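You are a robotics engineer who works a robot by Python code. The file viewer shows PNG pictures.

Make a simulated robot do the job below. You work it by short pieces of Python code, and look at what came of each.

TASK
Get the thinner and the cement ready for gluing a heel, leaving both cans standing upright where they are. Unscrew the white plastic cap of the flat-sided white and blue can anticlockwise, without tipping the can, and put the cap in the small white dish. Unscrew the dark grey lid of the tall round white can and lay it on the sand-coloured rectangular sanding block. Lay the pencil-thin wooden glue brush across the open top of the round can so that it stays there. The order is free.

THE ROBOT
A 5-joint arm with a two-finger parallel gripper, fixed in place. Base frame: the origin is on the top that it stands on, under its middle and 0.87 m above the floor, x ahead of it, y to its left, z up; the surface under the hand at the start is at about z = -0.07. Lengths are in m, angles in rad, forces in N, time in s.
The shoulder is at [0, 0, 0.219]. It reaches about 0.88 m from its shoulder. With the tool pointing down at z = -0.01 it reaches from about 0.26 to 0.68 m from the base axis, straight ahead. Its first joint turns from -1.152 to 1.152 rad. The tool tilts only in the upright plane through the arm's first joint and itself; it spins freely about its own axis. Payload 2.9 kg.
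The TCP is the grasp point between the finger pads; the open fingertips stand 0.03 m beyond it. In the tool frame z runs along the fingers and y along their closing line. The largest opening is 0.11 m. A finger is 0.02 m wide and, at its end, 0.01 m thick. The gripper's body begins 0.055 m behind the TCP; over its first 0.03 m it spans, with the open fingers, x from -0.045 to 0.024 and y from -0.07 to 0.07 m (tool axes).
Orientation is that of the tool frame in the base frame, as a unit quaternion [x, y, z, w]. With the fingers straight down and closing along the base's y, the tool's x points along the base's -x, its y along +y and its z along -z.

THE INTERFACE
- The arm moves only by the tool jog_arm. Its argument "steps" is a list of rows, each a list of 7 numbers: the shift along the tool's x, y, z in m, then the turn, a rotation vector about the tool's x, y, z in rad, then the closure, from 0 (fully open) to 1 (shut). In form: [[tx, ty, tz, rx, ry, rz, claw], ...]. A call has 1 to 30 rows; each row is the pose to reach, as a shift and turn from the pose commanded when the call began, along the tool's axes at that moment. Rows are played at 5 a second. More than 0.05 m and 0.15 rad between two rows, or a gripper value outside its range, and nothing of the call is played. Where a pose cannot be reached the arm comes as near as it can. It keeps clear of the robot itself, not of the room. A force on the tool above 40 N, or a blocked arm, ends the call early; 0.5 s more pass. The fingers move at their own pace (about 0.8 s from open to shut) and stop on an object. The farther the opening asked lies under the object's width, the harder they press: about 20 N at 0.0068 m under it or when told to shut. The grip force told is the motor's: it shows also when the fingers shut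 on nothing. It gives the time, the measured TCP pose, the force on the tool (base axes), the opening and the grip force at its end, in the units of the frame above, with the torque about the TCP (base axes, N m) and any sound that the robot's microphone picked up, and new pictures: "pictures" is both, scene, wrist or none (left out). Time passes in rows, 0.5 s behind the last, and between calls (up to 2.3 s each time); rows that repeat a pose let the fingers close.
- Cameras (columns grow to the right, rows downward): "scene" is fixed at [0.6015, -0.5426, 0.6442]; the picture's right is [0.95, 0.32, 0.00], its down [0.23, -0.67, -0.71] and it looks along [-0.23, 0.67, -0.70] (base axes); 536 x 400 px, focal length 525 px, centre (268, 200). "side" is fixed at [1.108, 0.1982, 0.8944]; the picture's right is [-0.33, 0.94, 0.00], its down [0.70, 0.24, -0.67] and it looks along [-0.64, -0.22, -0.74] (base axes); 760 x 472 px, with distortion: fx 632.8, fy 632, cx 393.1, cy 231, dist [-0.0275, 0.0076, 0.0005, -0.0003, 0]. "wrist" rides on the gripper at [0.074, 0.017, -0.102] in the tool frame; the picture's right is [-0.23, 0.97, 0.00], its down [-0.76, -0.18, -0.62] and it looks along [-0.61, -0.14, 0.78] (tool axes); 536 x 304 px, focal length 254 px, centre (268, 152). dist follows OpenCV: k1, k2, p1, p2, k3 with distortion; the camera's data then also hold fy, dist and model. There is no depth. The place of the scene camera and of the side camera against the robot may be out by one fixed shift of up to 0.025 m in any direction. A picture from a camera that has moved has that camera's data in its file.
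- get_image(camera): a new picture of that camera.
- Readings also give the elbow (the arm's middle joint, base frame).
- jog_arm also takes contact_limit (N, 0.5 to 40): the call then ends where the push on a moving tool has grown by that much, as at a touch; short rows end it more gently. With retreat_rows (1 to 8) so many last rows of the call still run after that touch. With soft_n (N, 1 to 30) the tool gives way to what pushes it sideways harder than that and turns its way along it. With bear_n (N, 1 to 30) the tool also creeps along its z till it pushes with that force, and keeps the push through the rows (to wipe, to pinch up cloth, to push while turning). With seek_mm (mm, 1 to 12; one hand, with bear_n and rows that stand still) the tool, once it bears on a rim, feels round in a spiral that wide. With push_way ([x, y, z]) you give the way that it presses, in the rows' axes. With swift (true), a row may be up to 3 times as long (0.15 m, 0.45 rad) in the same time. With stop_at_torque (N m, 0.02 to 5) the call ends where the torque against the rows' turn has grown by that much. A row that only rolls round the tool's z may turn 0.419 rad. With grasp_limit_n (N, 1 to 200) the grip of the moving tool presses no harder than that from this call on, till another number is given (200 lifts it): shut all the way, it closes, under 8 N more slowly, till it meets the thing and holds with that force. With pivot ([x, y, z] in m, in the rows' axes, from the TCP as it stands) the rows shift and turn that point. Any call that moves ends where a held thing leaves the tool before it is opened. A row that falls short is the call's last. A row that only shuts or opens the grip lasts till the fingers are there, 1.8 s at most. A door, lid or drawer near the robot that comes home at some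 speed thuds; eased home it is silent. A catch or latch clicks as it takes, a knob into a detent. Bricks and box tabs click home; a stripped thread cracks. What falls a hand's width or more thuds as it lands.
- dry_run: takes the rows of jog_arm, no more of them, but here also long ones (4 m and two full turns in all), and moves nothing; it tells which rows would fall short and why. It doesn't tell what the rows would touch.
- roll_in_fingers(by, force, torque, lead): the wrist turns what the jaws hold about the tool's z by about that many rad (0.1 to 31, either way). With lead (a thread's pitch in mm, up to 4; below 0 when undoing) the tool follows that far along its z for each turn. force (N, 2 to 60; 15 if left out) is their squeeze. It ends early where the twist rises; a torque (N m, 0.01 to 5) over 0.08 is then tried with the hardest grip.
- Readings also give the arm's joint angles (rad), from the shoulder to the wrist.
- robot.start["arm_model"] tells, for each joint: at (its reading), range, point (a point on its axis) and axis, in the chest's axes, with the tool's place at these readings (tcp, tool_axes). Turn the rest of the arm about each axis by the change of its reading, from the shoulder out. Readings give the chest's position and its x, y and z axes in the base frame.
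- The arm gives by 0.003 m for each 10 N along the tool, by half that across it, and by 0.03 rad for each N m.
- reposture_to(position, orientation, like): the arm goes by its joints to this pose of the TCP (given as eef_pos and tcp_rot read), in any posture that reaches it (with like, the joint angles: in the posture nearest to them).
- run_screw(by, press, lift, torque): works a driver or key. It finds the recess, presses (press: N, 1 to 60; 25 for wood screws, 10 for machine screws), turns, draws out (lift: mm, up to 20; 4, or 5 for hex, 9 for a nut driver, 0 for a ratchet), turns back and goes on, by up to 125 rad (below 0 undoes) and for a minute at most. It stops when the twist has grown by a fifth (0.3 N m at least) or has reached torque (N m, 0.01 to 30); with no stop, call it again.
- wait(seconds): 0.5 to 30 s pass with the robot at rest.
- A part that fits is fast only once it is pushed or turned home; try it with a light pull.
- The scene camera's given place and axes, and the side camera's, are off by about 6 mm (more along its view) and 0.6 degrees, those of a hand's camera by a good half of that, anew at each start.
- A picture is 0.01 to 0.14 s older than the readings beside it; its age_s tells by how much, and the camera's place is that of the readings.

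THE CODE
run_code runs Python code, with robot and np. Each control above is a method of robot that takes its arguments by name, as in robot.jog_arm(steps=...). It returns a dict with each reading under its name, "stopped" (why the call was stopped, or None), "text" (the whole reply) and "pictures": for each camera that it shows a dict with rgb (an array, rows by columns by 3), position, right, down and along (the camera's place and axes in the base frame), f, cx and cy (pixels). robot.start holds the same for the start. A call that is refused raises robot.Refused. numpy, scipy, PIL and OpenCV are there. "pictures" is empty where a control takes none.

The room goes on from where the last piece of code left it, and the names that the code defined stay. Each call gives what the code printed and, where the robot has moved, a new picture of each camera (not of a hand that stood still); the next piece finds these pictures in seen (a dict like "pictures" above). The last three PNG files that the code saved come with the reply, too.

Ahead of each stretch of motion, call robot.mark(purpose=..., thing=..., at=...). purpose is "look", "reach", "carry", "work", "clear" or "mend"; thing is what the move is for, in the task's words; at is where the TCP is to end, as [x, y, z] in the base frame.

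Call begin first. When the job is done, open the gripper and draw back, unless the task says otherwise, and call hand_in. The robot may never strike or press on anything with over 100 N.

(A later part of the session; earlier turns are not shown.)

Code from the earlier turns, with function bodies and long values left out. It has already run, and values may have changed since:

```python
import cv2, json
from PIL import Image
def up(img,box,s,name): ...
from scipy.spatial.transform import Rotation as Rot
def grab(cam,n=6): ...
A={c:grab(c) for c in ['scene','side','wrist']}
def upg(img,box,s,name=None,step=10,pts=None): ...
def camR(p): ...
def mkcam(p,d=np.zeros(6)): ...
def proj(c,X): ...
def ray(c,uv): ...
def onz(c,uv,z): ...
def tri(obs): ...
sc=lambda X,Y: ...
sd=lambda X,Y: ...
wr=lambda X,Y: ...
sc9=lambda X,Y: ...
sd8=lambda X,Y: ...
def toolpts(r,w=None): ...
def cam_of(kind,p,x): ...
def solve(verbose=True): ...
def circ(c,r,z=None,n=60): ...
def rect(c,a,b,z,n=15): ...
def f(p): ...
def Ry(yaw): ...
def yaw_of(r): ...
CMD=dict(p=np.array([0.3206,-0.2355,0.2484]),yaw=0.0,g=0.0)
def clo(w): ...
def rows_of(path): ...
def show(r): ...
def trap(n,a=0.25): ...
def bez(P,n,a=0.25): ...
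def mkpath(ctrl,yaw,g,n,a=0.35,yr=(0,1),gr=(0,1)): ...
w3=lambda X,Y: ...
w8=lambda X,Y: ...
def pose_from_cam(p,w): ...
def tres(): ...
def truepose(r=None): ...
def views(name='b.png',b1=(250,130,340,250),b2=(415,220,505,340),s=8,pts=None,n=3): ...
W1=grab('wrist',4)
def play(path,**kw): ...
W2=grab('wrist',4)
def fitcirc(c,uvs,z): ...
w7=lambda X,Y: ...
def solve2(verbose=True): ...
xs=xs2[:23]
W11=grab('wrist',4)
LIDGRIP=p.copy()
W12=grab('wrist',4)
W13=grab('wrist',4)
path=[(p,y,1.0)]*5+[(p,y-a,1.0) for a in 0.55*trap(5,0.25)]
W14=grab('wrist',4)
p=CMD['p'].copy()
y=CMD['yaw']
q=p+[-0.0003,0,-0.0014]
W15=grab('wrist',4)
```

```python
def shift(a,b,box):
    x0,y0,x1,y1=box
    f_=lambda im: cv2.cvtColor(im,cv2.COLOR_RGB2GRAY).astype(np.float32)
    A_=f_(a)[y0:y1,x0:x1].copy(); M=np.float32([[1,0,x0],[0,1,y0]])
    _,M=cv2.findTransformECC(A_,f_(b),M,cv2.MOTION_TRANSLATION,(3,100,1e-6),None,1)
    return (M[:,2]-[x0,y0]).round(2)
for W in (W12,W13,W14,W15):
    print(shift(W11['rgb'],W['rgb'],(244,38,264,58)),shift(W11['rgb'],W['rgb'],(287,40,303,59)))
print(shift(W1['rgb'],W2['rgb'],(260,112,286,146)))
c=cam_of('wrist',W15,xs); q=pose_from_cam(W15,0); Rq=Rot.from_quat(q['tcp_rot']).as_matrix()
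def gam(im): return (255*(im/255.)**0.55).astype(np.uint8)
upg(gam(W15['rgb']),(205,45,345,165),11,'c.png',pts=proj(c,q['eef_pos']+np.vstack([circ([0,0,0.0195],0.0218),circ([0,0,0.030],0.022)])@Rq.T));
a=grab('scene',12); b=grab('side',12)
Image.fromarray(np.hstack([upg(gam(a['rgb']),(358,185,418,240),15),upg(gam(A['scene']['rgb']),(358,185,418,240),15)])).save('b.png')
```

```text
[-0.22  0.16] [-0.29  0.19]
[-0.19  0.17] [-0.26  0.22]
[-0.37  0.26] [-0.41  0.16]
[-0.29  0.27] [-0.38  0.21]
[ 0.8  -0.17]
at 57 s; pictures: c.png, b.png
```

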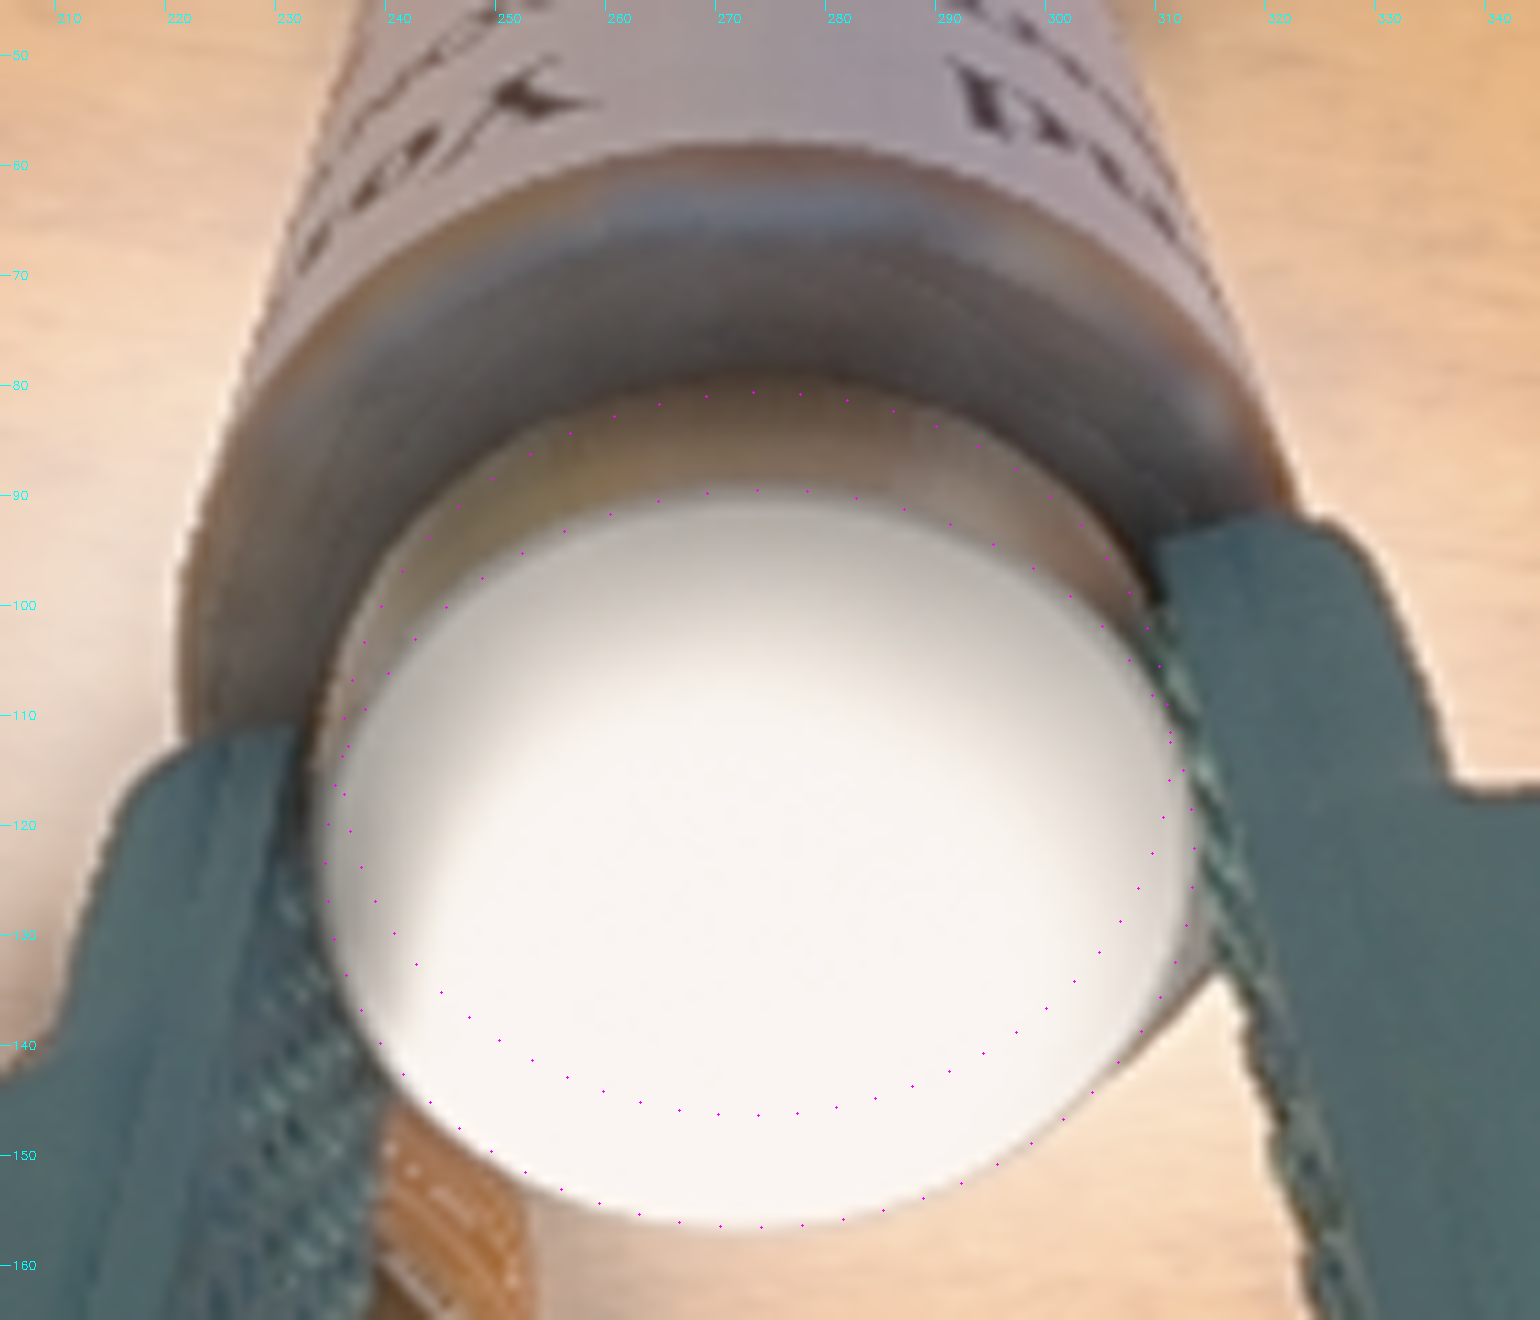

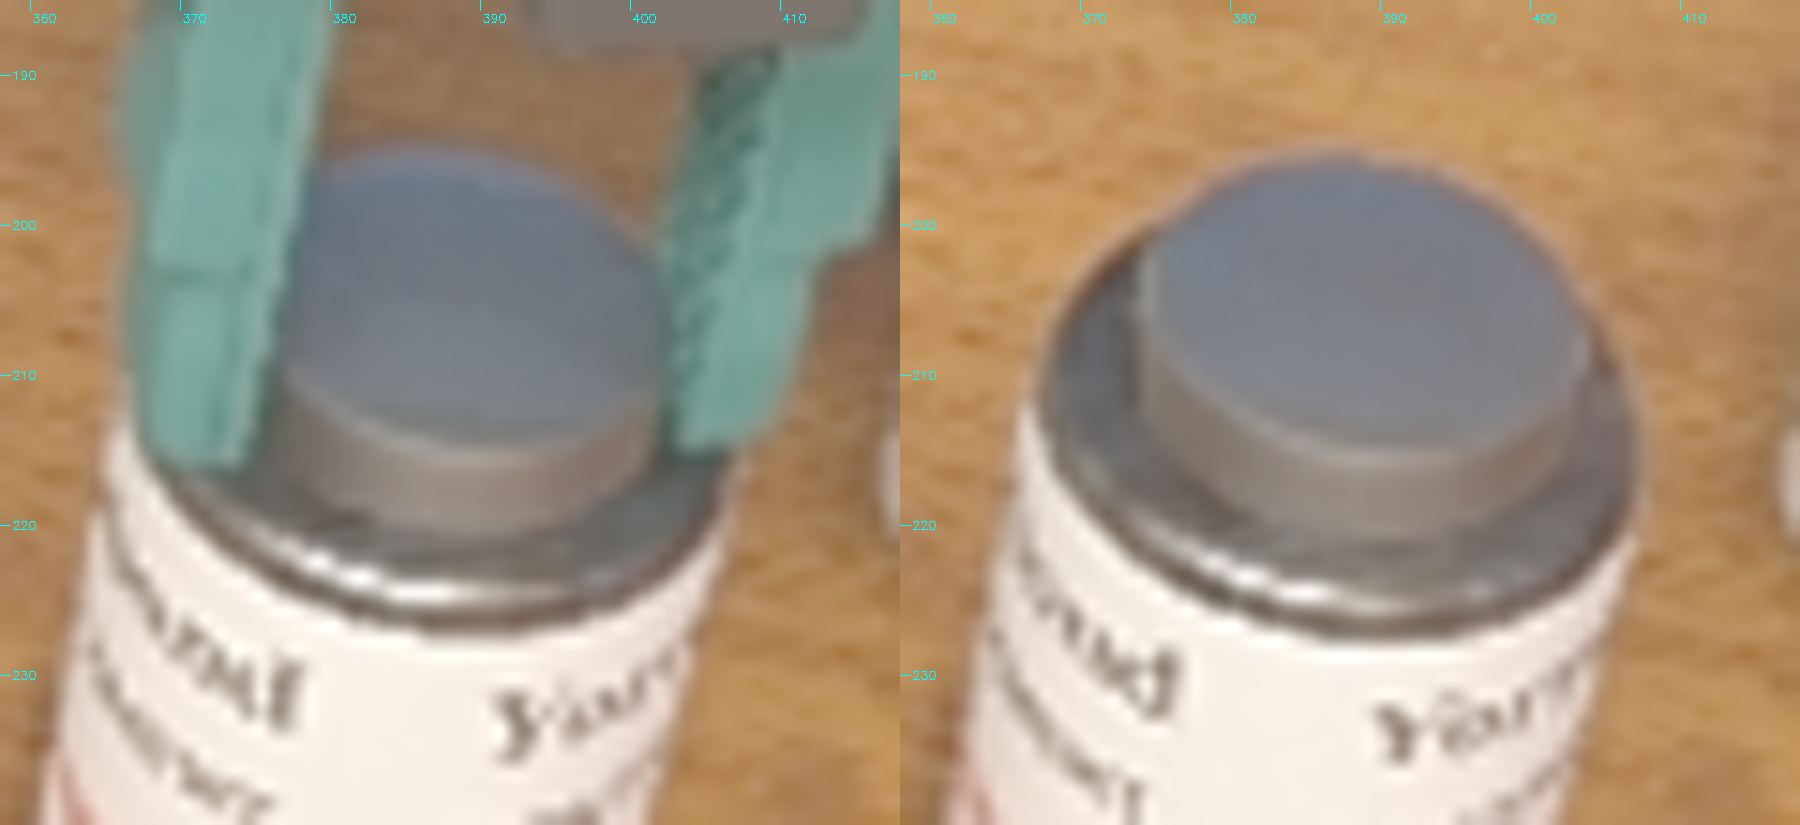

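```python
p=CMD['p'].copy(); y=CMD['yaw']; q=p+[-0.0003,0,-0.0018]
r=play([(q,y,1.0),(q,y+0.01,1.0),(q,y+0.15,1.0),(q,y+0.29,1.0)])
V5=views(b1=(340,140,490,280),b2=(370,270,510,410),s=6)
W16=grab('wrist',4)
Image.fromarray(np.hstack([upg(W15['rgb'],(200,15,350,175),6),upg(W16['rgb'],(200,15,350,175),6)])).save('c.png')
```

```text
true tcp [0.5986 0.068  0.0692] yaw -0.9885 z [ 1.e-04  1.e-04 -1.e+00]
t: 58.8
eef_pos: [0.5991, 0.0701, 0.0694]
tcp_rot: [0.476, 0.88, 0.0, -0.001]
wrist_force: [-0.5, 0.0, 1.4]
moment: [0.02, -0.03, 0.05]
width: 0.044
grasp_force: 19.9
joint angles: [-0.115, 0.92, 0.0, 1.131, 0.0, 1.091, 1.103]
elbow: [0.2867, 0.0329, 0.3999]
joints allow a turn about the tool's z of: [1.745, -4.014]
chest position: [-0.0011, 0.0002, 0.2186]
chest axes: [[1.0, 0.0, 0.0], [0.0, 1.0, 0.0], [0.0, 0.0, 1.0]]
stops so far: 1, the hardest at 40 N
stopped in row 4: the force on the tool passed its limit at 40 N (the readings are from after the stop); the commanded pose is now the measured one
stopped: stopped in row 4: the force on the tool passed its limit at 40 N (the readings are from after the stop); the commanded pose is now the measured one | yaw -0.9917 toolz [-0.0018  0.001  -1.    ] | CMD [0.5986 0.068  0.0688] -0.9917
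at 59 s; hardest force stop 40 N; pictures: scene, wrist, side, b.png, c.png
```

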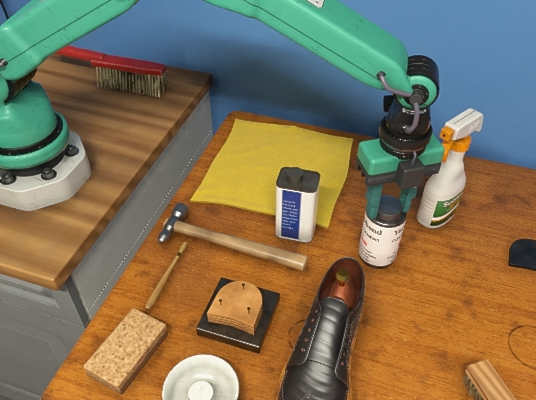

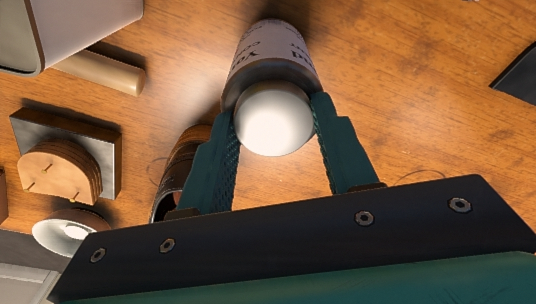

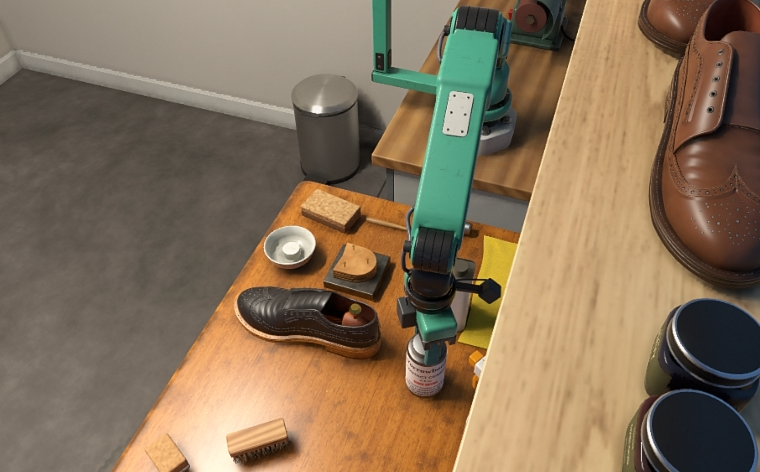

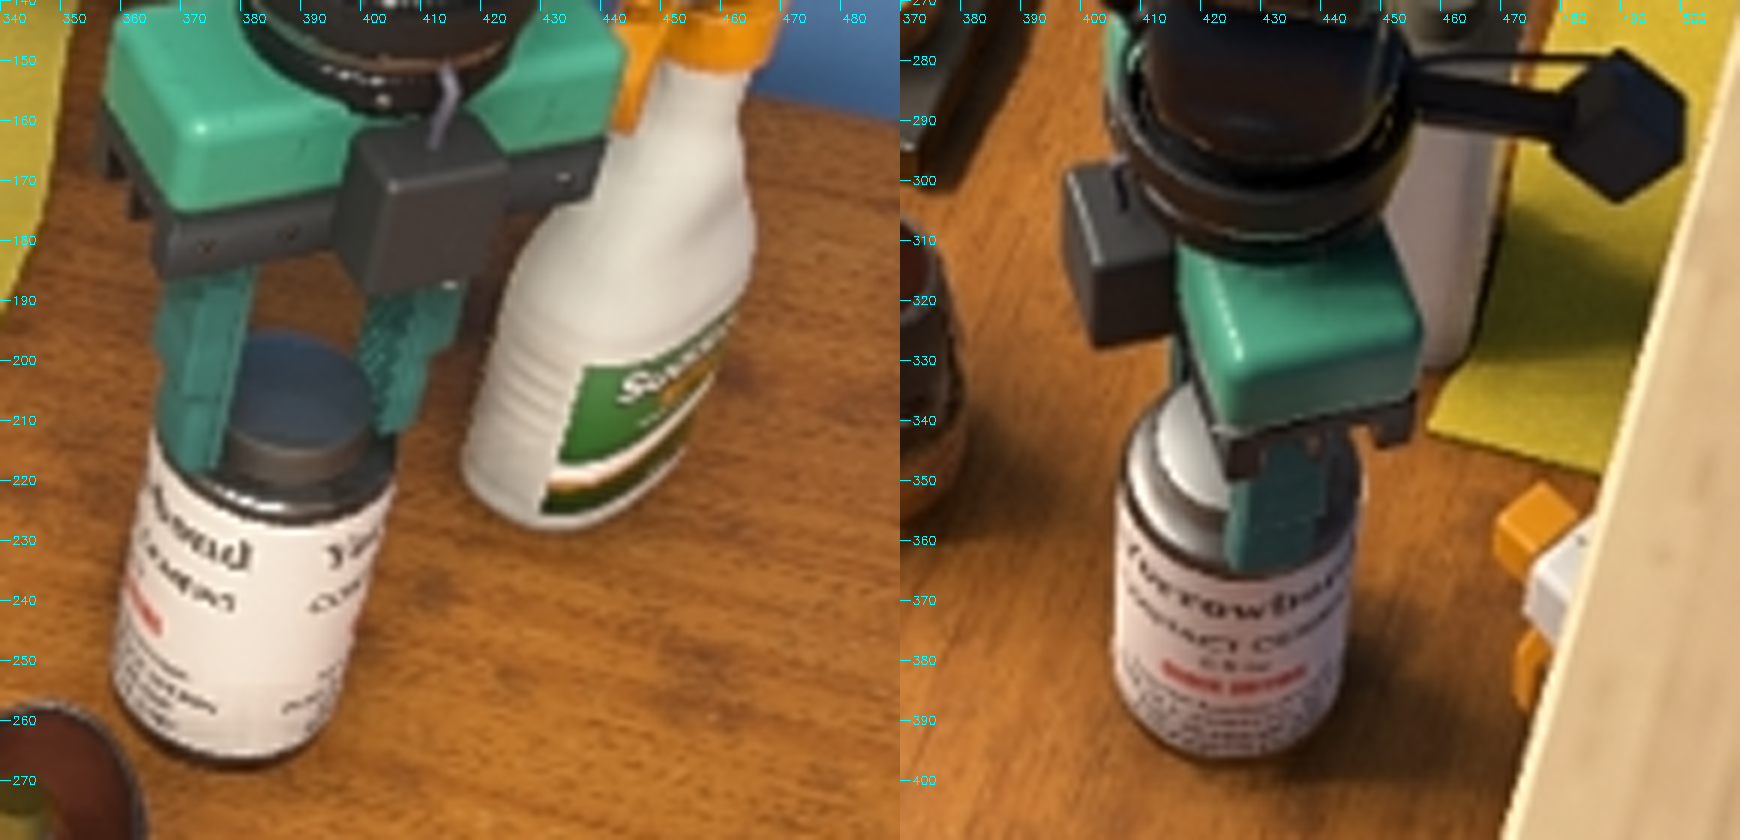

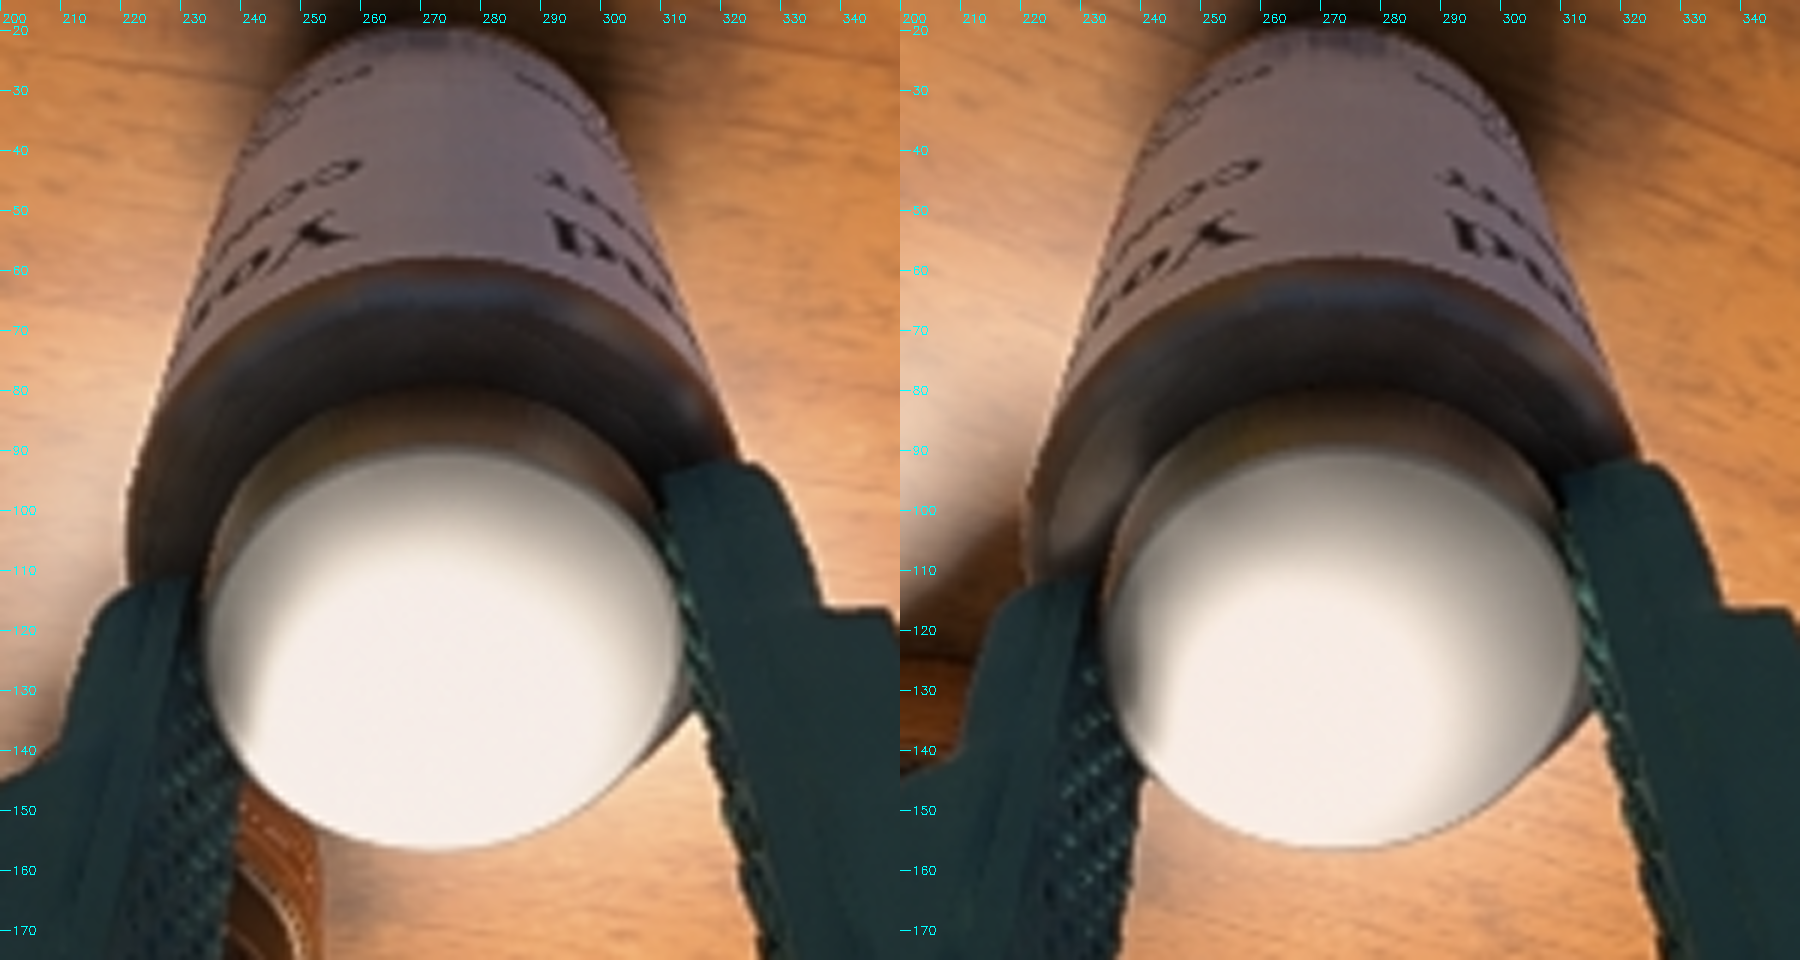

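```python
CMD['p']=np.array([0.5988,0.0692,0.0693]); CMD['yaw']=-0.99
p=CMD['p'].copy(); y=CMD['yaw']; q=p+[0,0,-0.001]
robot.mark(purpose='mend',thing='round can, turned along with its lid',at=q.tolist())
path=[(q,y-a,1.0) for a in 0.38*trap(4,0.25)]+[(q,y-0.38,1.0)]+[(q,y-0.38,clo(0.049))]*2
r=play(path)
W17=grab('wrist',4)
for W in (W16,W17):
    print(shift(W11['rgb'],W['rgb'],(244,38,264,58)),shift(W11['rgb'],W['rgb'],(287,40,303,59)))
Image.fromarray(np.hstack([upg(W14['rgb'],(200,15,350,175),6),upg(W17['rgb'],(200,15,350,175),6)])).save('c.png')
```

```text
true tcp [0.5999 0.0695 0.0681] yaw -1.3775 z [ 1.e-04 -9.e-04 -1.e+00]
t: 60.5
eef_pos: [0.5995, 0.0701, 0.0694]
tcp_rot: [0.636, 0.772, -0.001, 0.0]
wrist_force: [0.4, -0.2, 3.0]
mean force: [-0.16, -0.11, 3.05]
moment: [0.0, 0.01, 0.05]
width: 0.049
grasp_force: 0.0
joint angles: [-0.115, 0.922, 0.0, 1.129, 0.0, 1.091, 1.492]
elbow: [0.2887, 0.0327, 0.3988]
joints allow a turn about the tool's z of: [1.396, -4.363]
chest position: [-0.0011, 0.0002, 0.2186]
chest axes: [[1.0, 0.0, 0.0], [0.0, 1.0, 0.0], [0.0, 0.0, 1.0]]
stops so far: 1, the hardest at 40 N
stopped: None | yaw -1.3782 toolz [-0.0013 -0.0015 -1.    ] | CMD [0.5988 0.0692 0.0683] -1.37
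[-0.38  0.27] [-0.43  0.1 ]
[-0.9  0.4] [-0.88 -0.23]
at 61 s; pictures: scene, wrist, side, c.png
```

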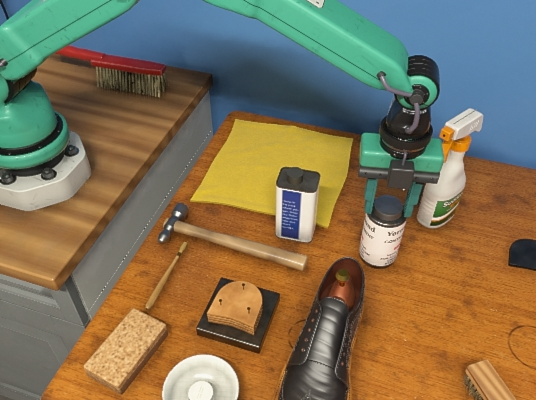

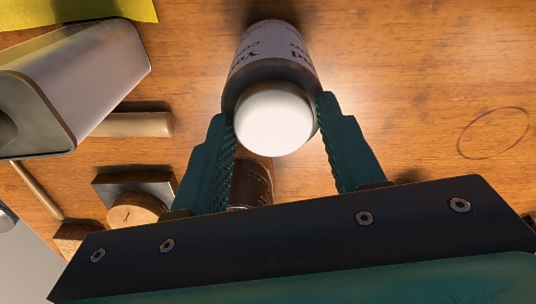

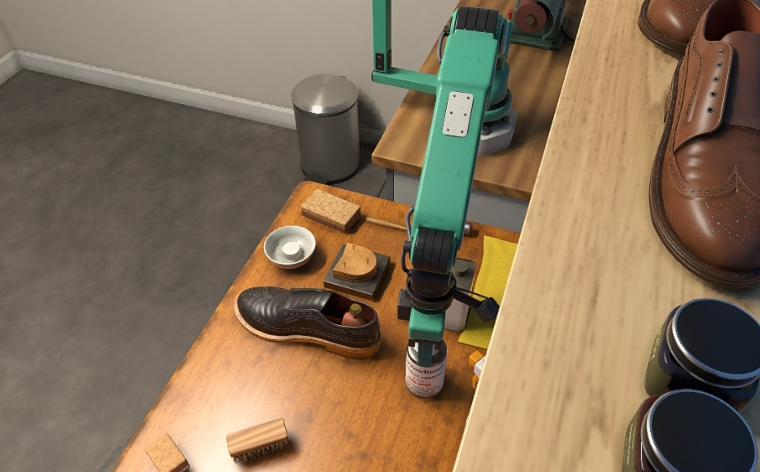

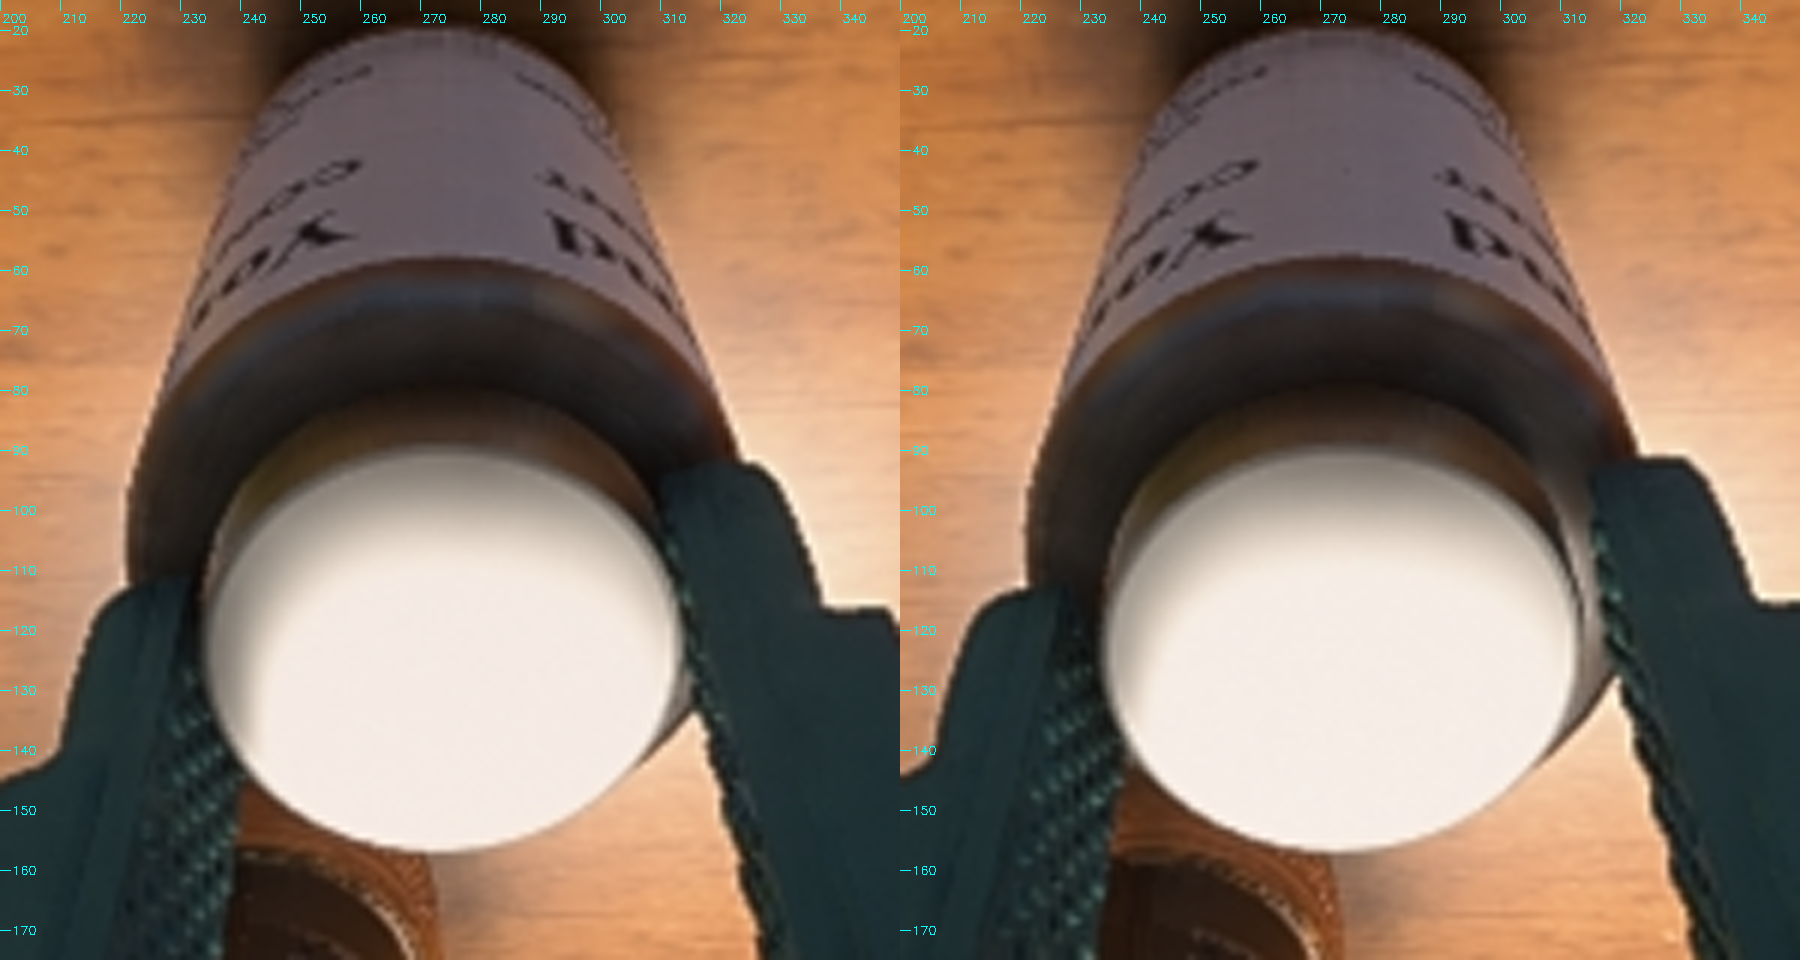

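```python
p=CMD['p'].copy(); y=CMD['yaw']; q=p+[0,0,0.005]
robot.mark(purpose='mend',thing='dark grey lid, gripped higher, clear of the can',at=q.tolist())
r=play([(q-[0,0,0.0015],y,clo(0.049)),(q,y,clo(0.049)),(q,y,clo(0.049)),(q,y,1.0)])
W18=grab('wrist',4)
robot.mark(purpose='work',thing='dark grey lid of the round can',at=q.tolist())
p=CMD['p'].copy(); q=p+[-0.002,-0.0002,0]
path=[(p+(q-p)*a,y,1.0) for a in (0.3,0.6,0.8,1,1,1)]+[(q,y+a,1.0) for a in (0.04,0.11,0.19,0.27,0.33,0.36)]
r=play(path,bear_n=22)
V6=views(b1=(340,140,490,280),b2=(370,270,510,410),s=6)
W19=grab('wrist',4)
Image.fromarray(np.hstack([upg(W18['rgb'],(200,15,350,175),6),upg(W19['rgb'],(200,15,350,175),6)])).save('c.png')
```

```text
true tcp [0.6002 0.0686 0.0719] yaw -1.3773 z [-3.e-04  3.e-04 -1.e+00]
t: 62.1
eef_pos: [0.5988, 0.0691, 0.0725]
tcp_rot: [0.635, 0.772, -0.001, -0.001]
wrist_force: [-0.2, 0.1, -0.6]
mean force: [0.0, -0.14, -0.1]
moment: [0.01, 0.03, -0.01]
width: 0.0439
grasp_force: 20.0
joint angles: [-0.115, 0.916, 0.0, 1.127, 0.0, 1.1, 1.492]
elbow: [0.2882, 0.0326, 0.402]
joints allow a turn about the tool's z of: [1.396, -4.363]
chest position: [-0.0011, 0.0002, 0.2186]
chest axes: [[1.0, 0.0, 0.0], [0.0, 1.0, 0.0], [0.0, 0.0, 1.0]]
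stops so far: 1, the hardest at 40 N
stopped: None | yaw -1.3767 toolz [-2.8e-03 -3.0e-04 -1.0e+00] | CMD [0.5988 0.0692 0.0733] -1.37
true tcp [0.5994 0.0698 0.0687] yaw -1.0233 z [ 0.0052  0.0023 -1.    ]
t: 65.0
eef_pos: [0.5992, 0.0698, 0.0695]
tcp_rot: [0.491, 0.871, 0.002, 0.003]
wrist_force: [-2.2, 1.1, 22.0]
moment: [0.03, 0.36, -0.3]
width: 0.0439
grasp_force: 19.6
joint angles: [-0.115, 0.916, 0.0, 1.138, 0.0, 1.08, 1.141]
elbow: [0.2882, 0.0326, 0.402]
joints allow a turn about the tool's z of: [1.745, -4.014]
chest position: [-0.0011, 0.0002, 0.2186]
chest axes: [[1.0, 0.0, 0.0003], [0.0, 1.0, 0.0], [-0.0003, 0.0, 1.0]]
stops so far: 1, the hardest at 40 N
stopped: None | yaw -1.0266 toolz [ 7.2e-03  5.0e-04 -1.0e+00] | CMD [0.5968 0.069  0.0621] -1.01
at 65 s; pictures: scene, wrist, side, b.png, c.png
```

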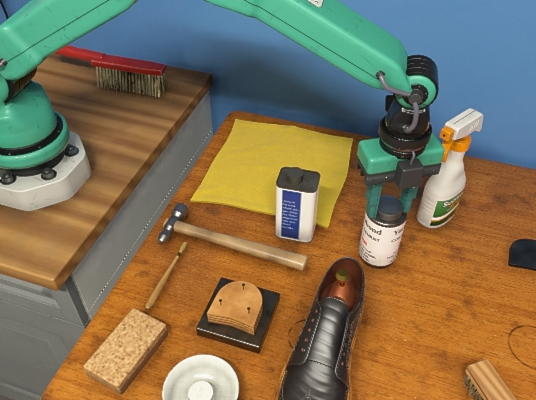

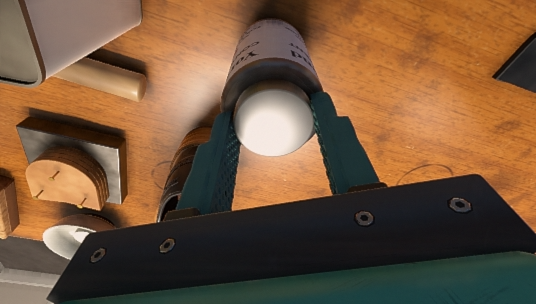

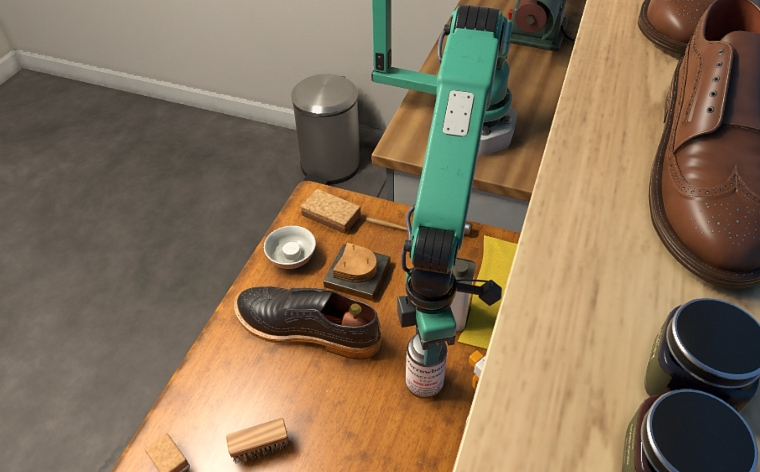

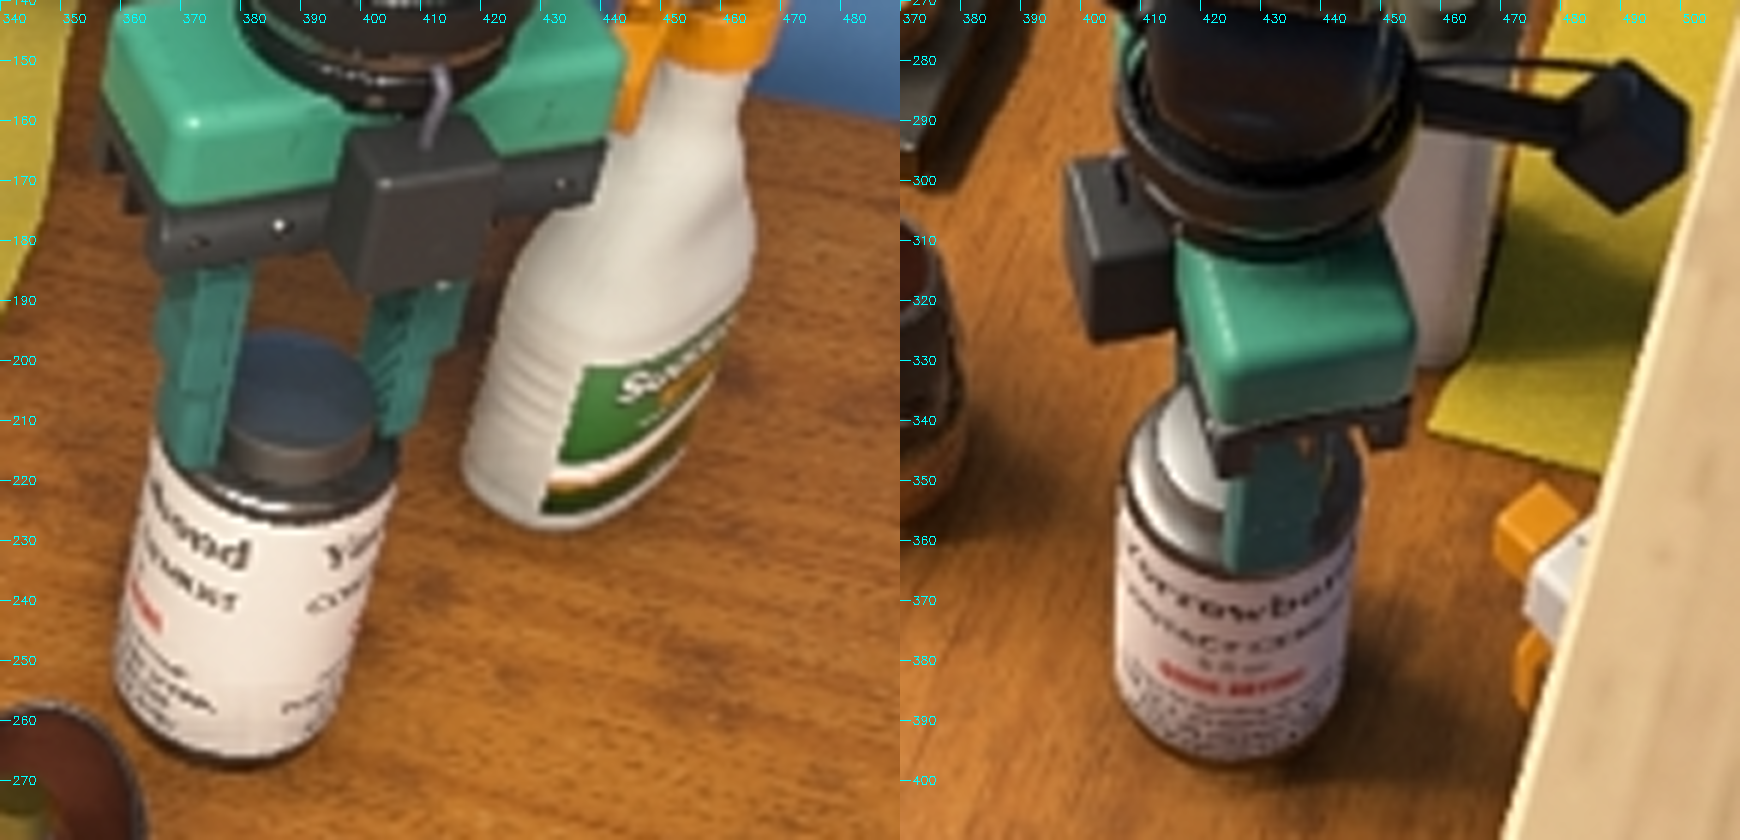

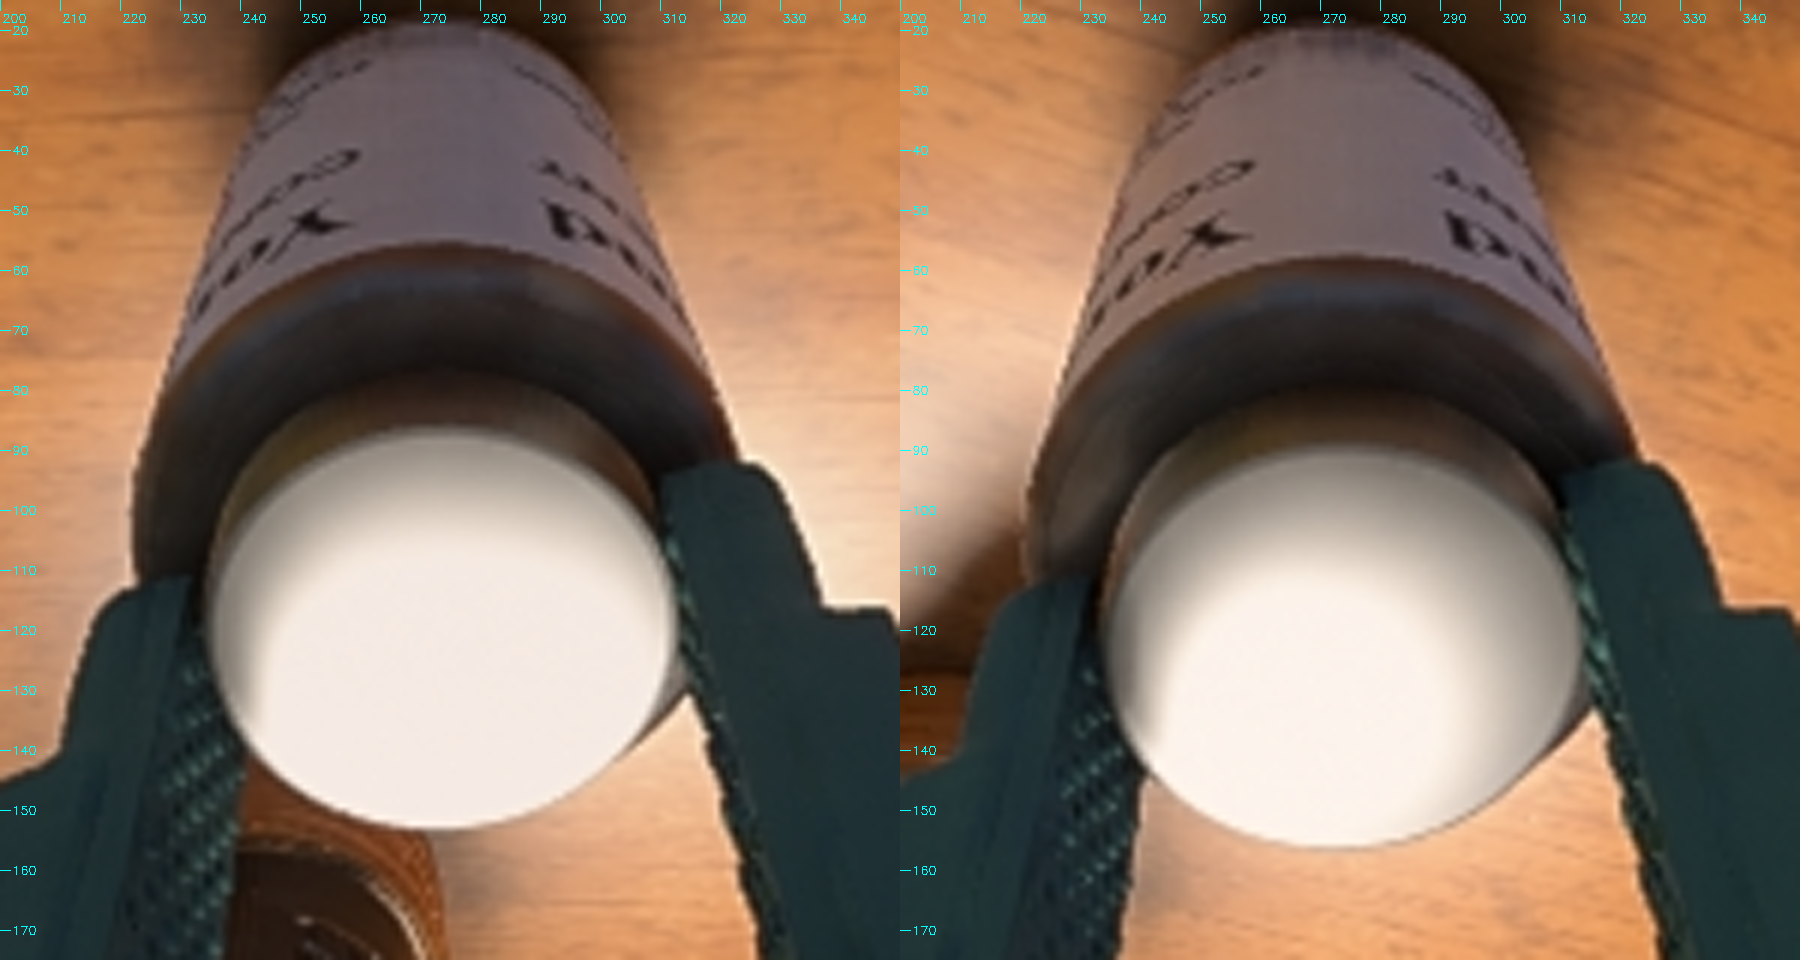

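```python
p=CMD['p'].copy(); y=CMD['yaw']; q=p+[0.002,0,0]
robot.mark(purpose='mend',thing='round can, turned along with its lid',at=[0.5988,0.069,0.0735])
path=[(p+(q-p)*a,y,1.0) for a in (0.3,0.6,0.8,1)]+[(q,y-a,1.0) for a in 0.41*trap(4,0.25)]
r=play(path,bear_n=3)
p=CMD['p'].copy(); y=CMD['yaw']; q=p+[0,0,0.0055]
r=play([(p,y,clo(0.049)),(p+[0,0,0.001],y,clo(0.049)),(q-[0,0,0.0015],y,clo(0.049)),(q,y,clo(0.049))])
W20=grab('wrist',4)
for W in (W18,W19,W20):
    print(shift(W17['rgb'],W['rgb'],(244,38,264,58)),shift(W17['rgb'],W['rgb'],(287,40,303,59)))
Image.fromarray(np.hstack([upg(W18['rgb'],(200,15,350,175),6),upg(W20['rgb'],(200,15,350,175),6)])).save('c.png')
```

```text
true tcp [0.5989 0.0679 0.0665] yaw -1.4179 z [ 0.0066  0.002  -1.    ]
t: 67.2
eef_pos: [0.6001, 0.0682, 0.0697]
tcp_rot: [0.652, 0.758, 0.002, 0.001]
wrist_force: [0.8, 0.5, 3.4]
moment: [-0.08, 0.04, 0.04]
width: 0.0439
grasp_force: 19.8
joint angles: [-0.113, 0.918, 0.0, 1.136, 0.0, 1.082, 1.532]
elbow: [0.2882, 0.0326, 0.402]
joints allow a turn about the tool's z of: [1.396, -4.538]
chest position: [-0.0011, 0.0002, 0.2186]
chest axes: [[1.0, 0.0, 0.0001], [0.0, 1.0, 0.0], [-0.0001, 0.0, 1.0]]
stops so far: 1, the hardest at 40 N
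stopped: None | yaw -1.4207 toolz [ 0.0041  0.0017 -1.    ] | CMD [0.5988 0.069  0.0655] -1.42
true tcp [0.5991 0.0674 0.0723] yaw -1.4264 z [ 5.7e-03  7.0e-04 -1.0e+00]
t: 69.0
eef_pos: [0.5988, 0.069, 0.0729]
tcp_rot: [0.655, 0.756, 0.002, 0.002]
wrist_force: [0.6, 0.5, -0.6]
moment: [-0.03, 0.02, 0.02]
width: 0.0491
grasp_force: 0.2
joint angles: [-0.113, 0.911, 0.0, 1.136, 0.0, 1.087, 1.541]
elbow: [0.2835, 0.0313, 0.407]
joints allow a turn about the tool's z of: [1.396, -4.538]
chest position: [-0.0011, 0.0002, 0.2186]
chest axes: [[1.0, 0.0, 0.0], [0.0, 1.0, 0.0], [0.0, 0.0, 1.0]]
stops so far: 1, the hardest at 40 N
stopped: None | yaw -1.4279 toolz [ 5.6e-03  4.0e-04 -1.0e+00] | CMD [0.5988 0.069  0.071 ] -1.42
Traceback (most recent call last):
  File "code35", line 10, in <module>
    print(shift(W17['rgb'],W['rgb'],(244,38,264,58)),shift(W17['rgb'],W['rgb'],(287,40,303,59)))
          ~~~~~^^^^^^^^^^^^^^^^^^^^^^^^^^^^^^^^^^^^^
  File "code31", line 6, in shift
    _,M=cv2.findTransformECC(A_,f_(b),M,cv2.MOTION_TRANSLATION,(3,100,1e-6),None,1)
        ~~~~~~~~~~~~~~~~~~~~^^^^^^^^^^^^^^^^^^^^^^^^^^^^^^^^^^^^^^^^^^^^^^^^^^^^^^^
cv2.error: OpenCV(4.12.0) /io/opencv/modules/video/src/ecc.cpp:589: error: (-7:Iterations do not converge) The algorithm stopped before its convergence. The correlation is going to be minimized. Images may be uncorrelated or non-overlapped in function 'findTransformECC'
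at 69 s; pictures: scene, wrist, side
```

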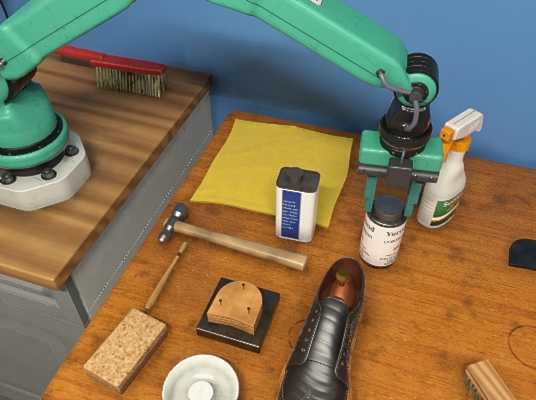

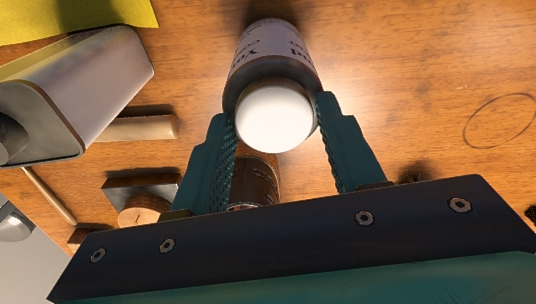

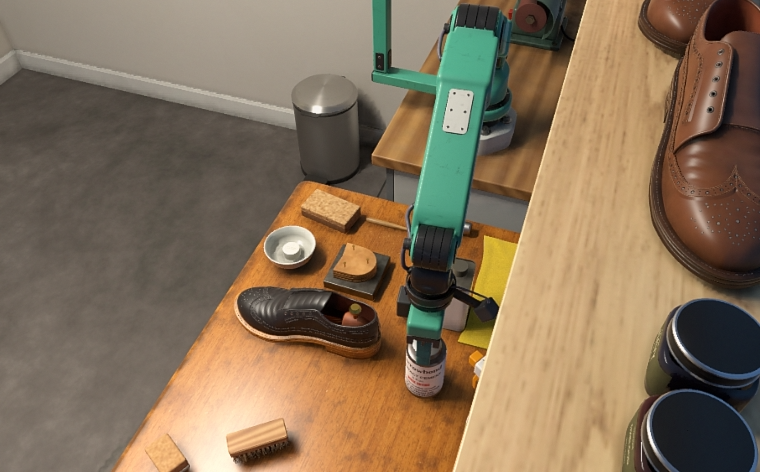

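```python
TILT=[None]
def rows_of(path):
    R=Ry(CMD['yaw']); out=[]
    for i,(p,y,g) in enumerate(path):
        rv=np.array([0,0,-(y-CMD['yaw'])])
        if TILT[0] is not None: rv=(Rot.from_rotvec(R.T@TILT[0])*Rot.from_rotvec(rv)).as_rotvec()
        out.append([*map(float,R.T@(np.array(p)-CMD['p'])),*map(float,rv),float(g)])
    return out
CMD['p']=np.array([0.5988,0.0688,0.0728])
p=CMD['p'].copy(); y=CMD['yaw']; P_N=p.copy()
robot.mark(purpose='work',thing='dark grey lid of the round can',at=p.tolist())
TILT[0]=np.array([-0.0005,0.0045,0])
load=lambda d: P_N+np.array([-0.2*d,-0.023*d,-d])
path=[(p,y,1.0)]+[(load(d),y,1.0) for d in (0.001,0.0025,0.004,0.005)]
path+=[(load(d),y+a,1.0) for d,a in zip(np.linspace(0.0055,0.0085,8),np.linspace(0.03,0.28,8))]
r=play(path); TILT[0]=None
V7=views(b1=(340,140,490,280),b2=(370,270,510,410),s=6)
W21=grab('wrist',4)
Image.fromarray(np.hstack([upg(W20['rgb'],(200,15,350,175),6),upg(W21['rgb'],(200,15,350,175),6)])).save('c.png')
```

```text
true tcp [0.5987 0.0691 0.0725] yaw -1.149 z [ 3.3e-03 -2.0e-04 -1.0e+00]
t: 72.2
eef_pos: [0.5993, 0.0681, 0.0743]
tcp_rot: [0.543, 0.84, 0.002, 0.001]
wrist_force: [-0.6, -0.3, 16.5]
moment: [0.06, 0.04, -0.15]
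width: 0.0439
grasp_force: 20.1
joint angles: [-0.113, 0.915, 0.0, 1.129, 0.0, 1.096, 1.265]
elbow: [0.2859, 0.0355, 0.4016]
joints allow a turn about the tool's z of: [1.745, -4.189]
chest position: [-0.0011, 0.0002, 0.2186]
chest axes: [[1.0, 0.0, 0.0002], [0.0, 1.0, 0.0], [-0.0002, 0.0, 1.0]]
stops so far: 1, the hardest at 40 N
stopped: None | yaw -1.1477 toolz [ 0.0039  0.0023 -1.    ] | CMD [0.5971 0.0686 0.0643] -1.14
at 72 s; pictures: scene, wrist, side, b.png, c.png
```

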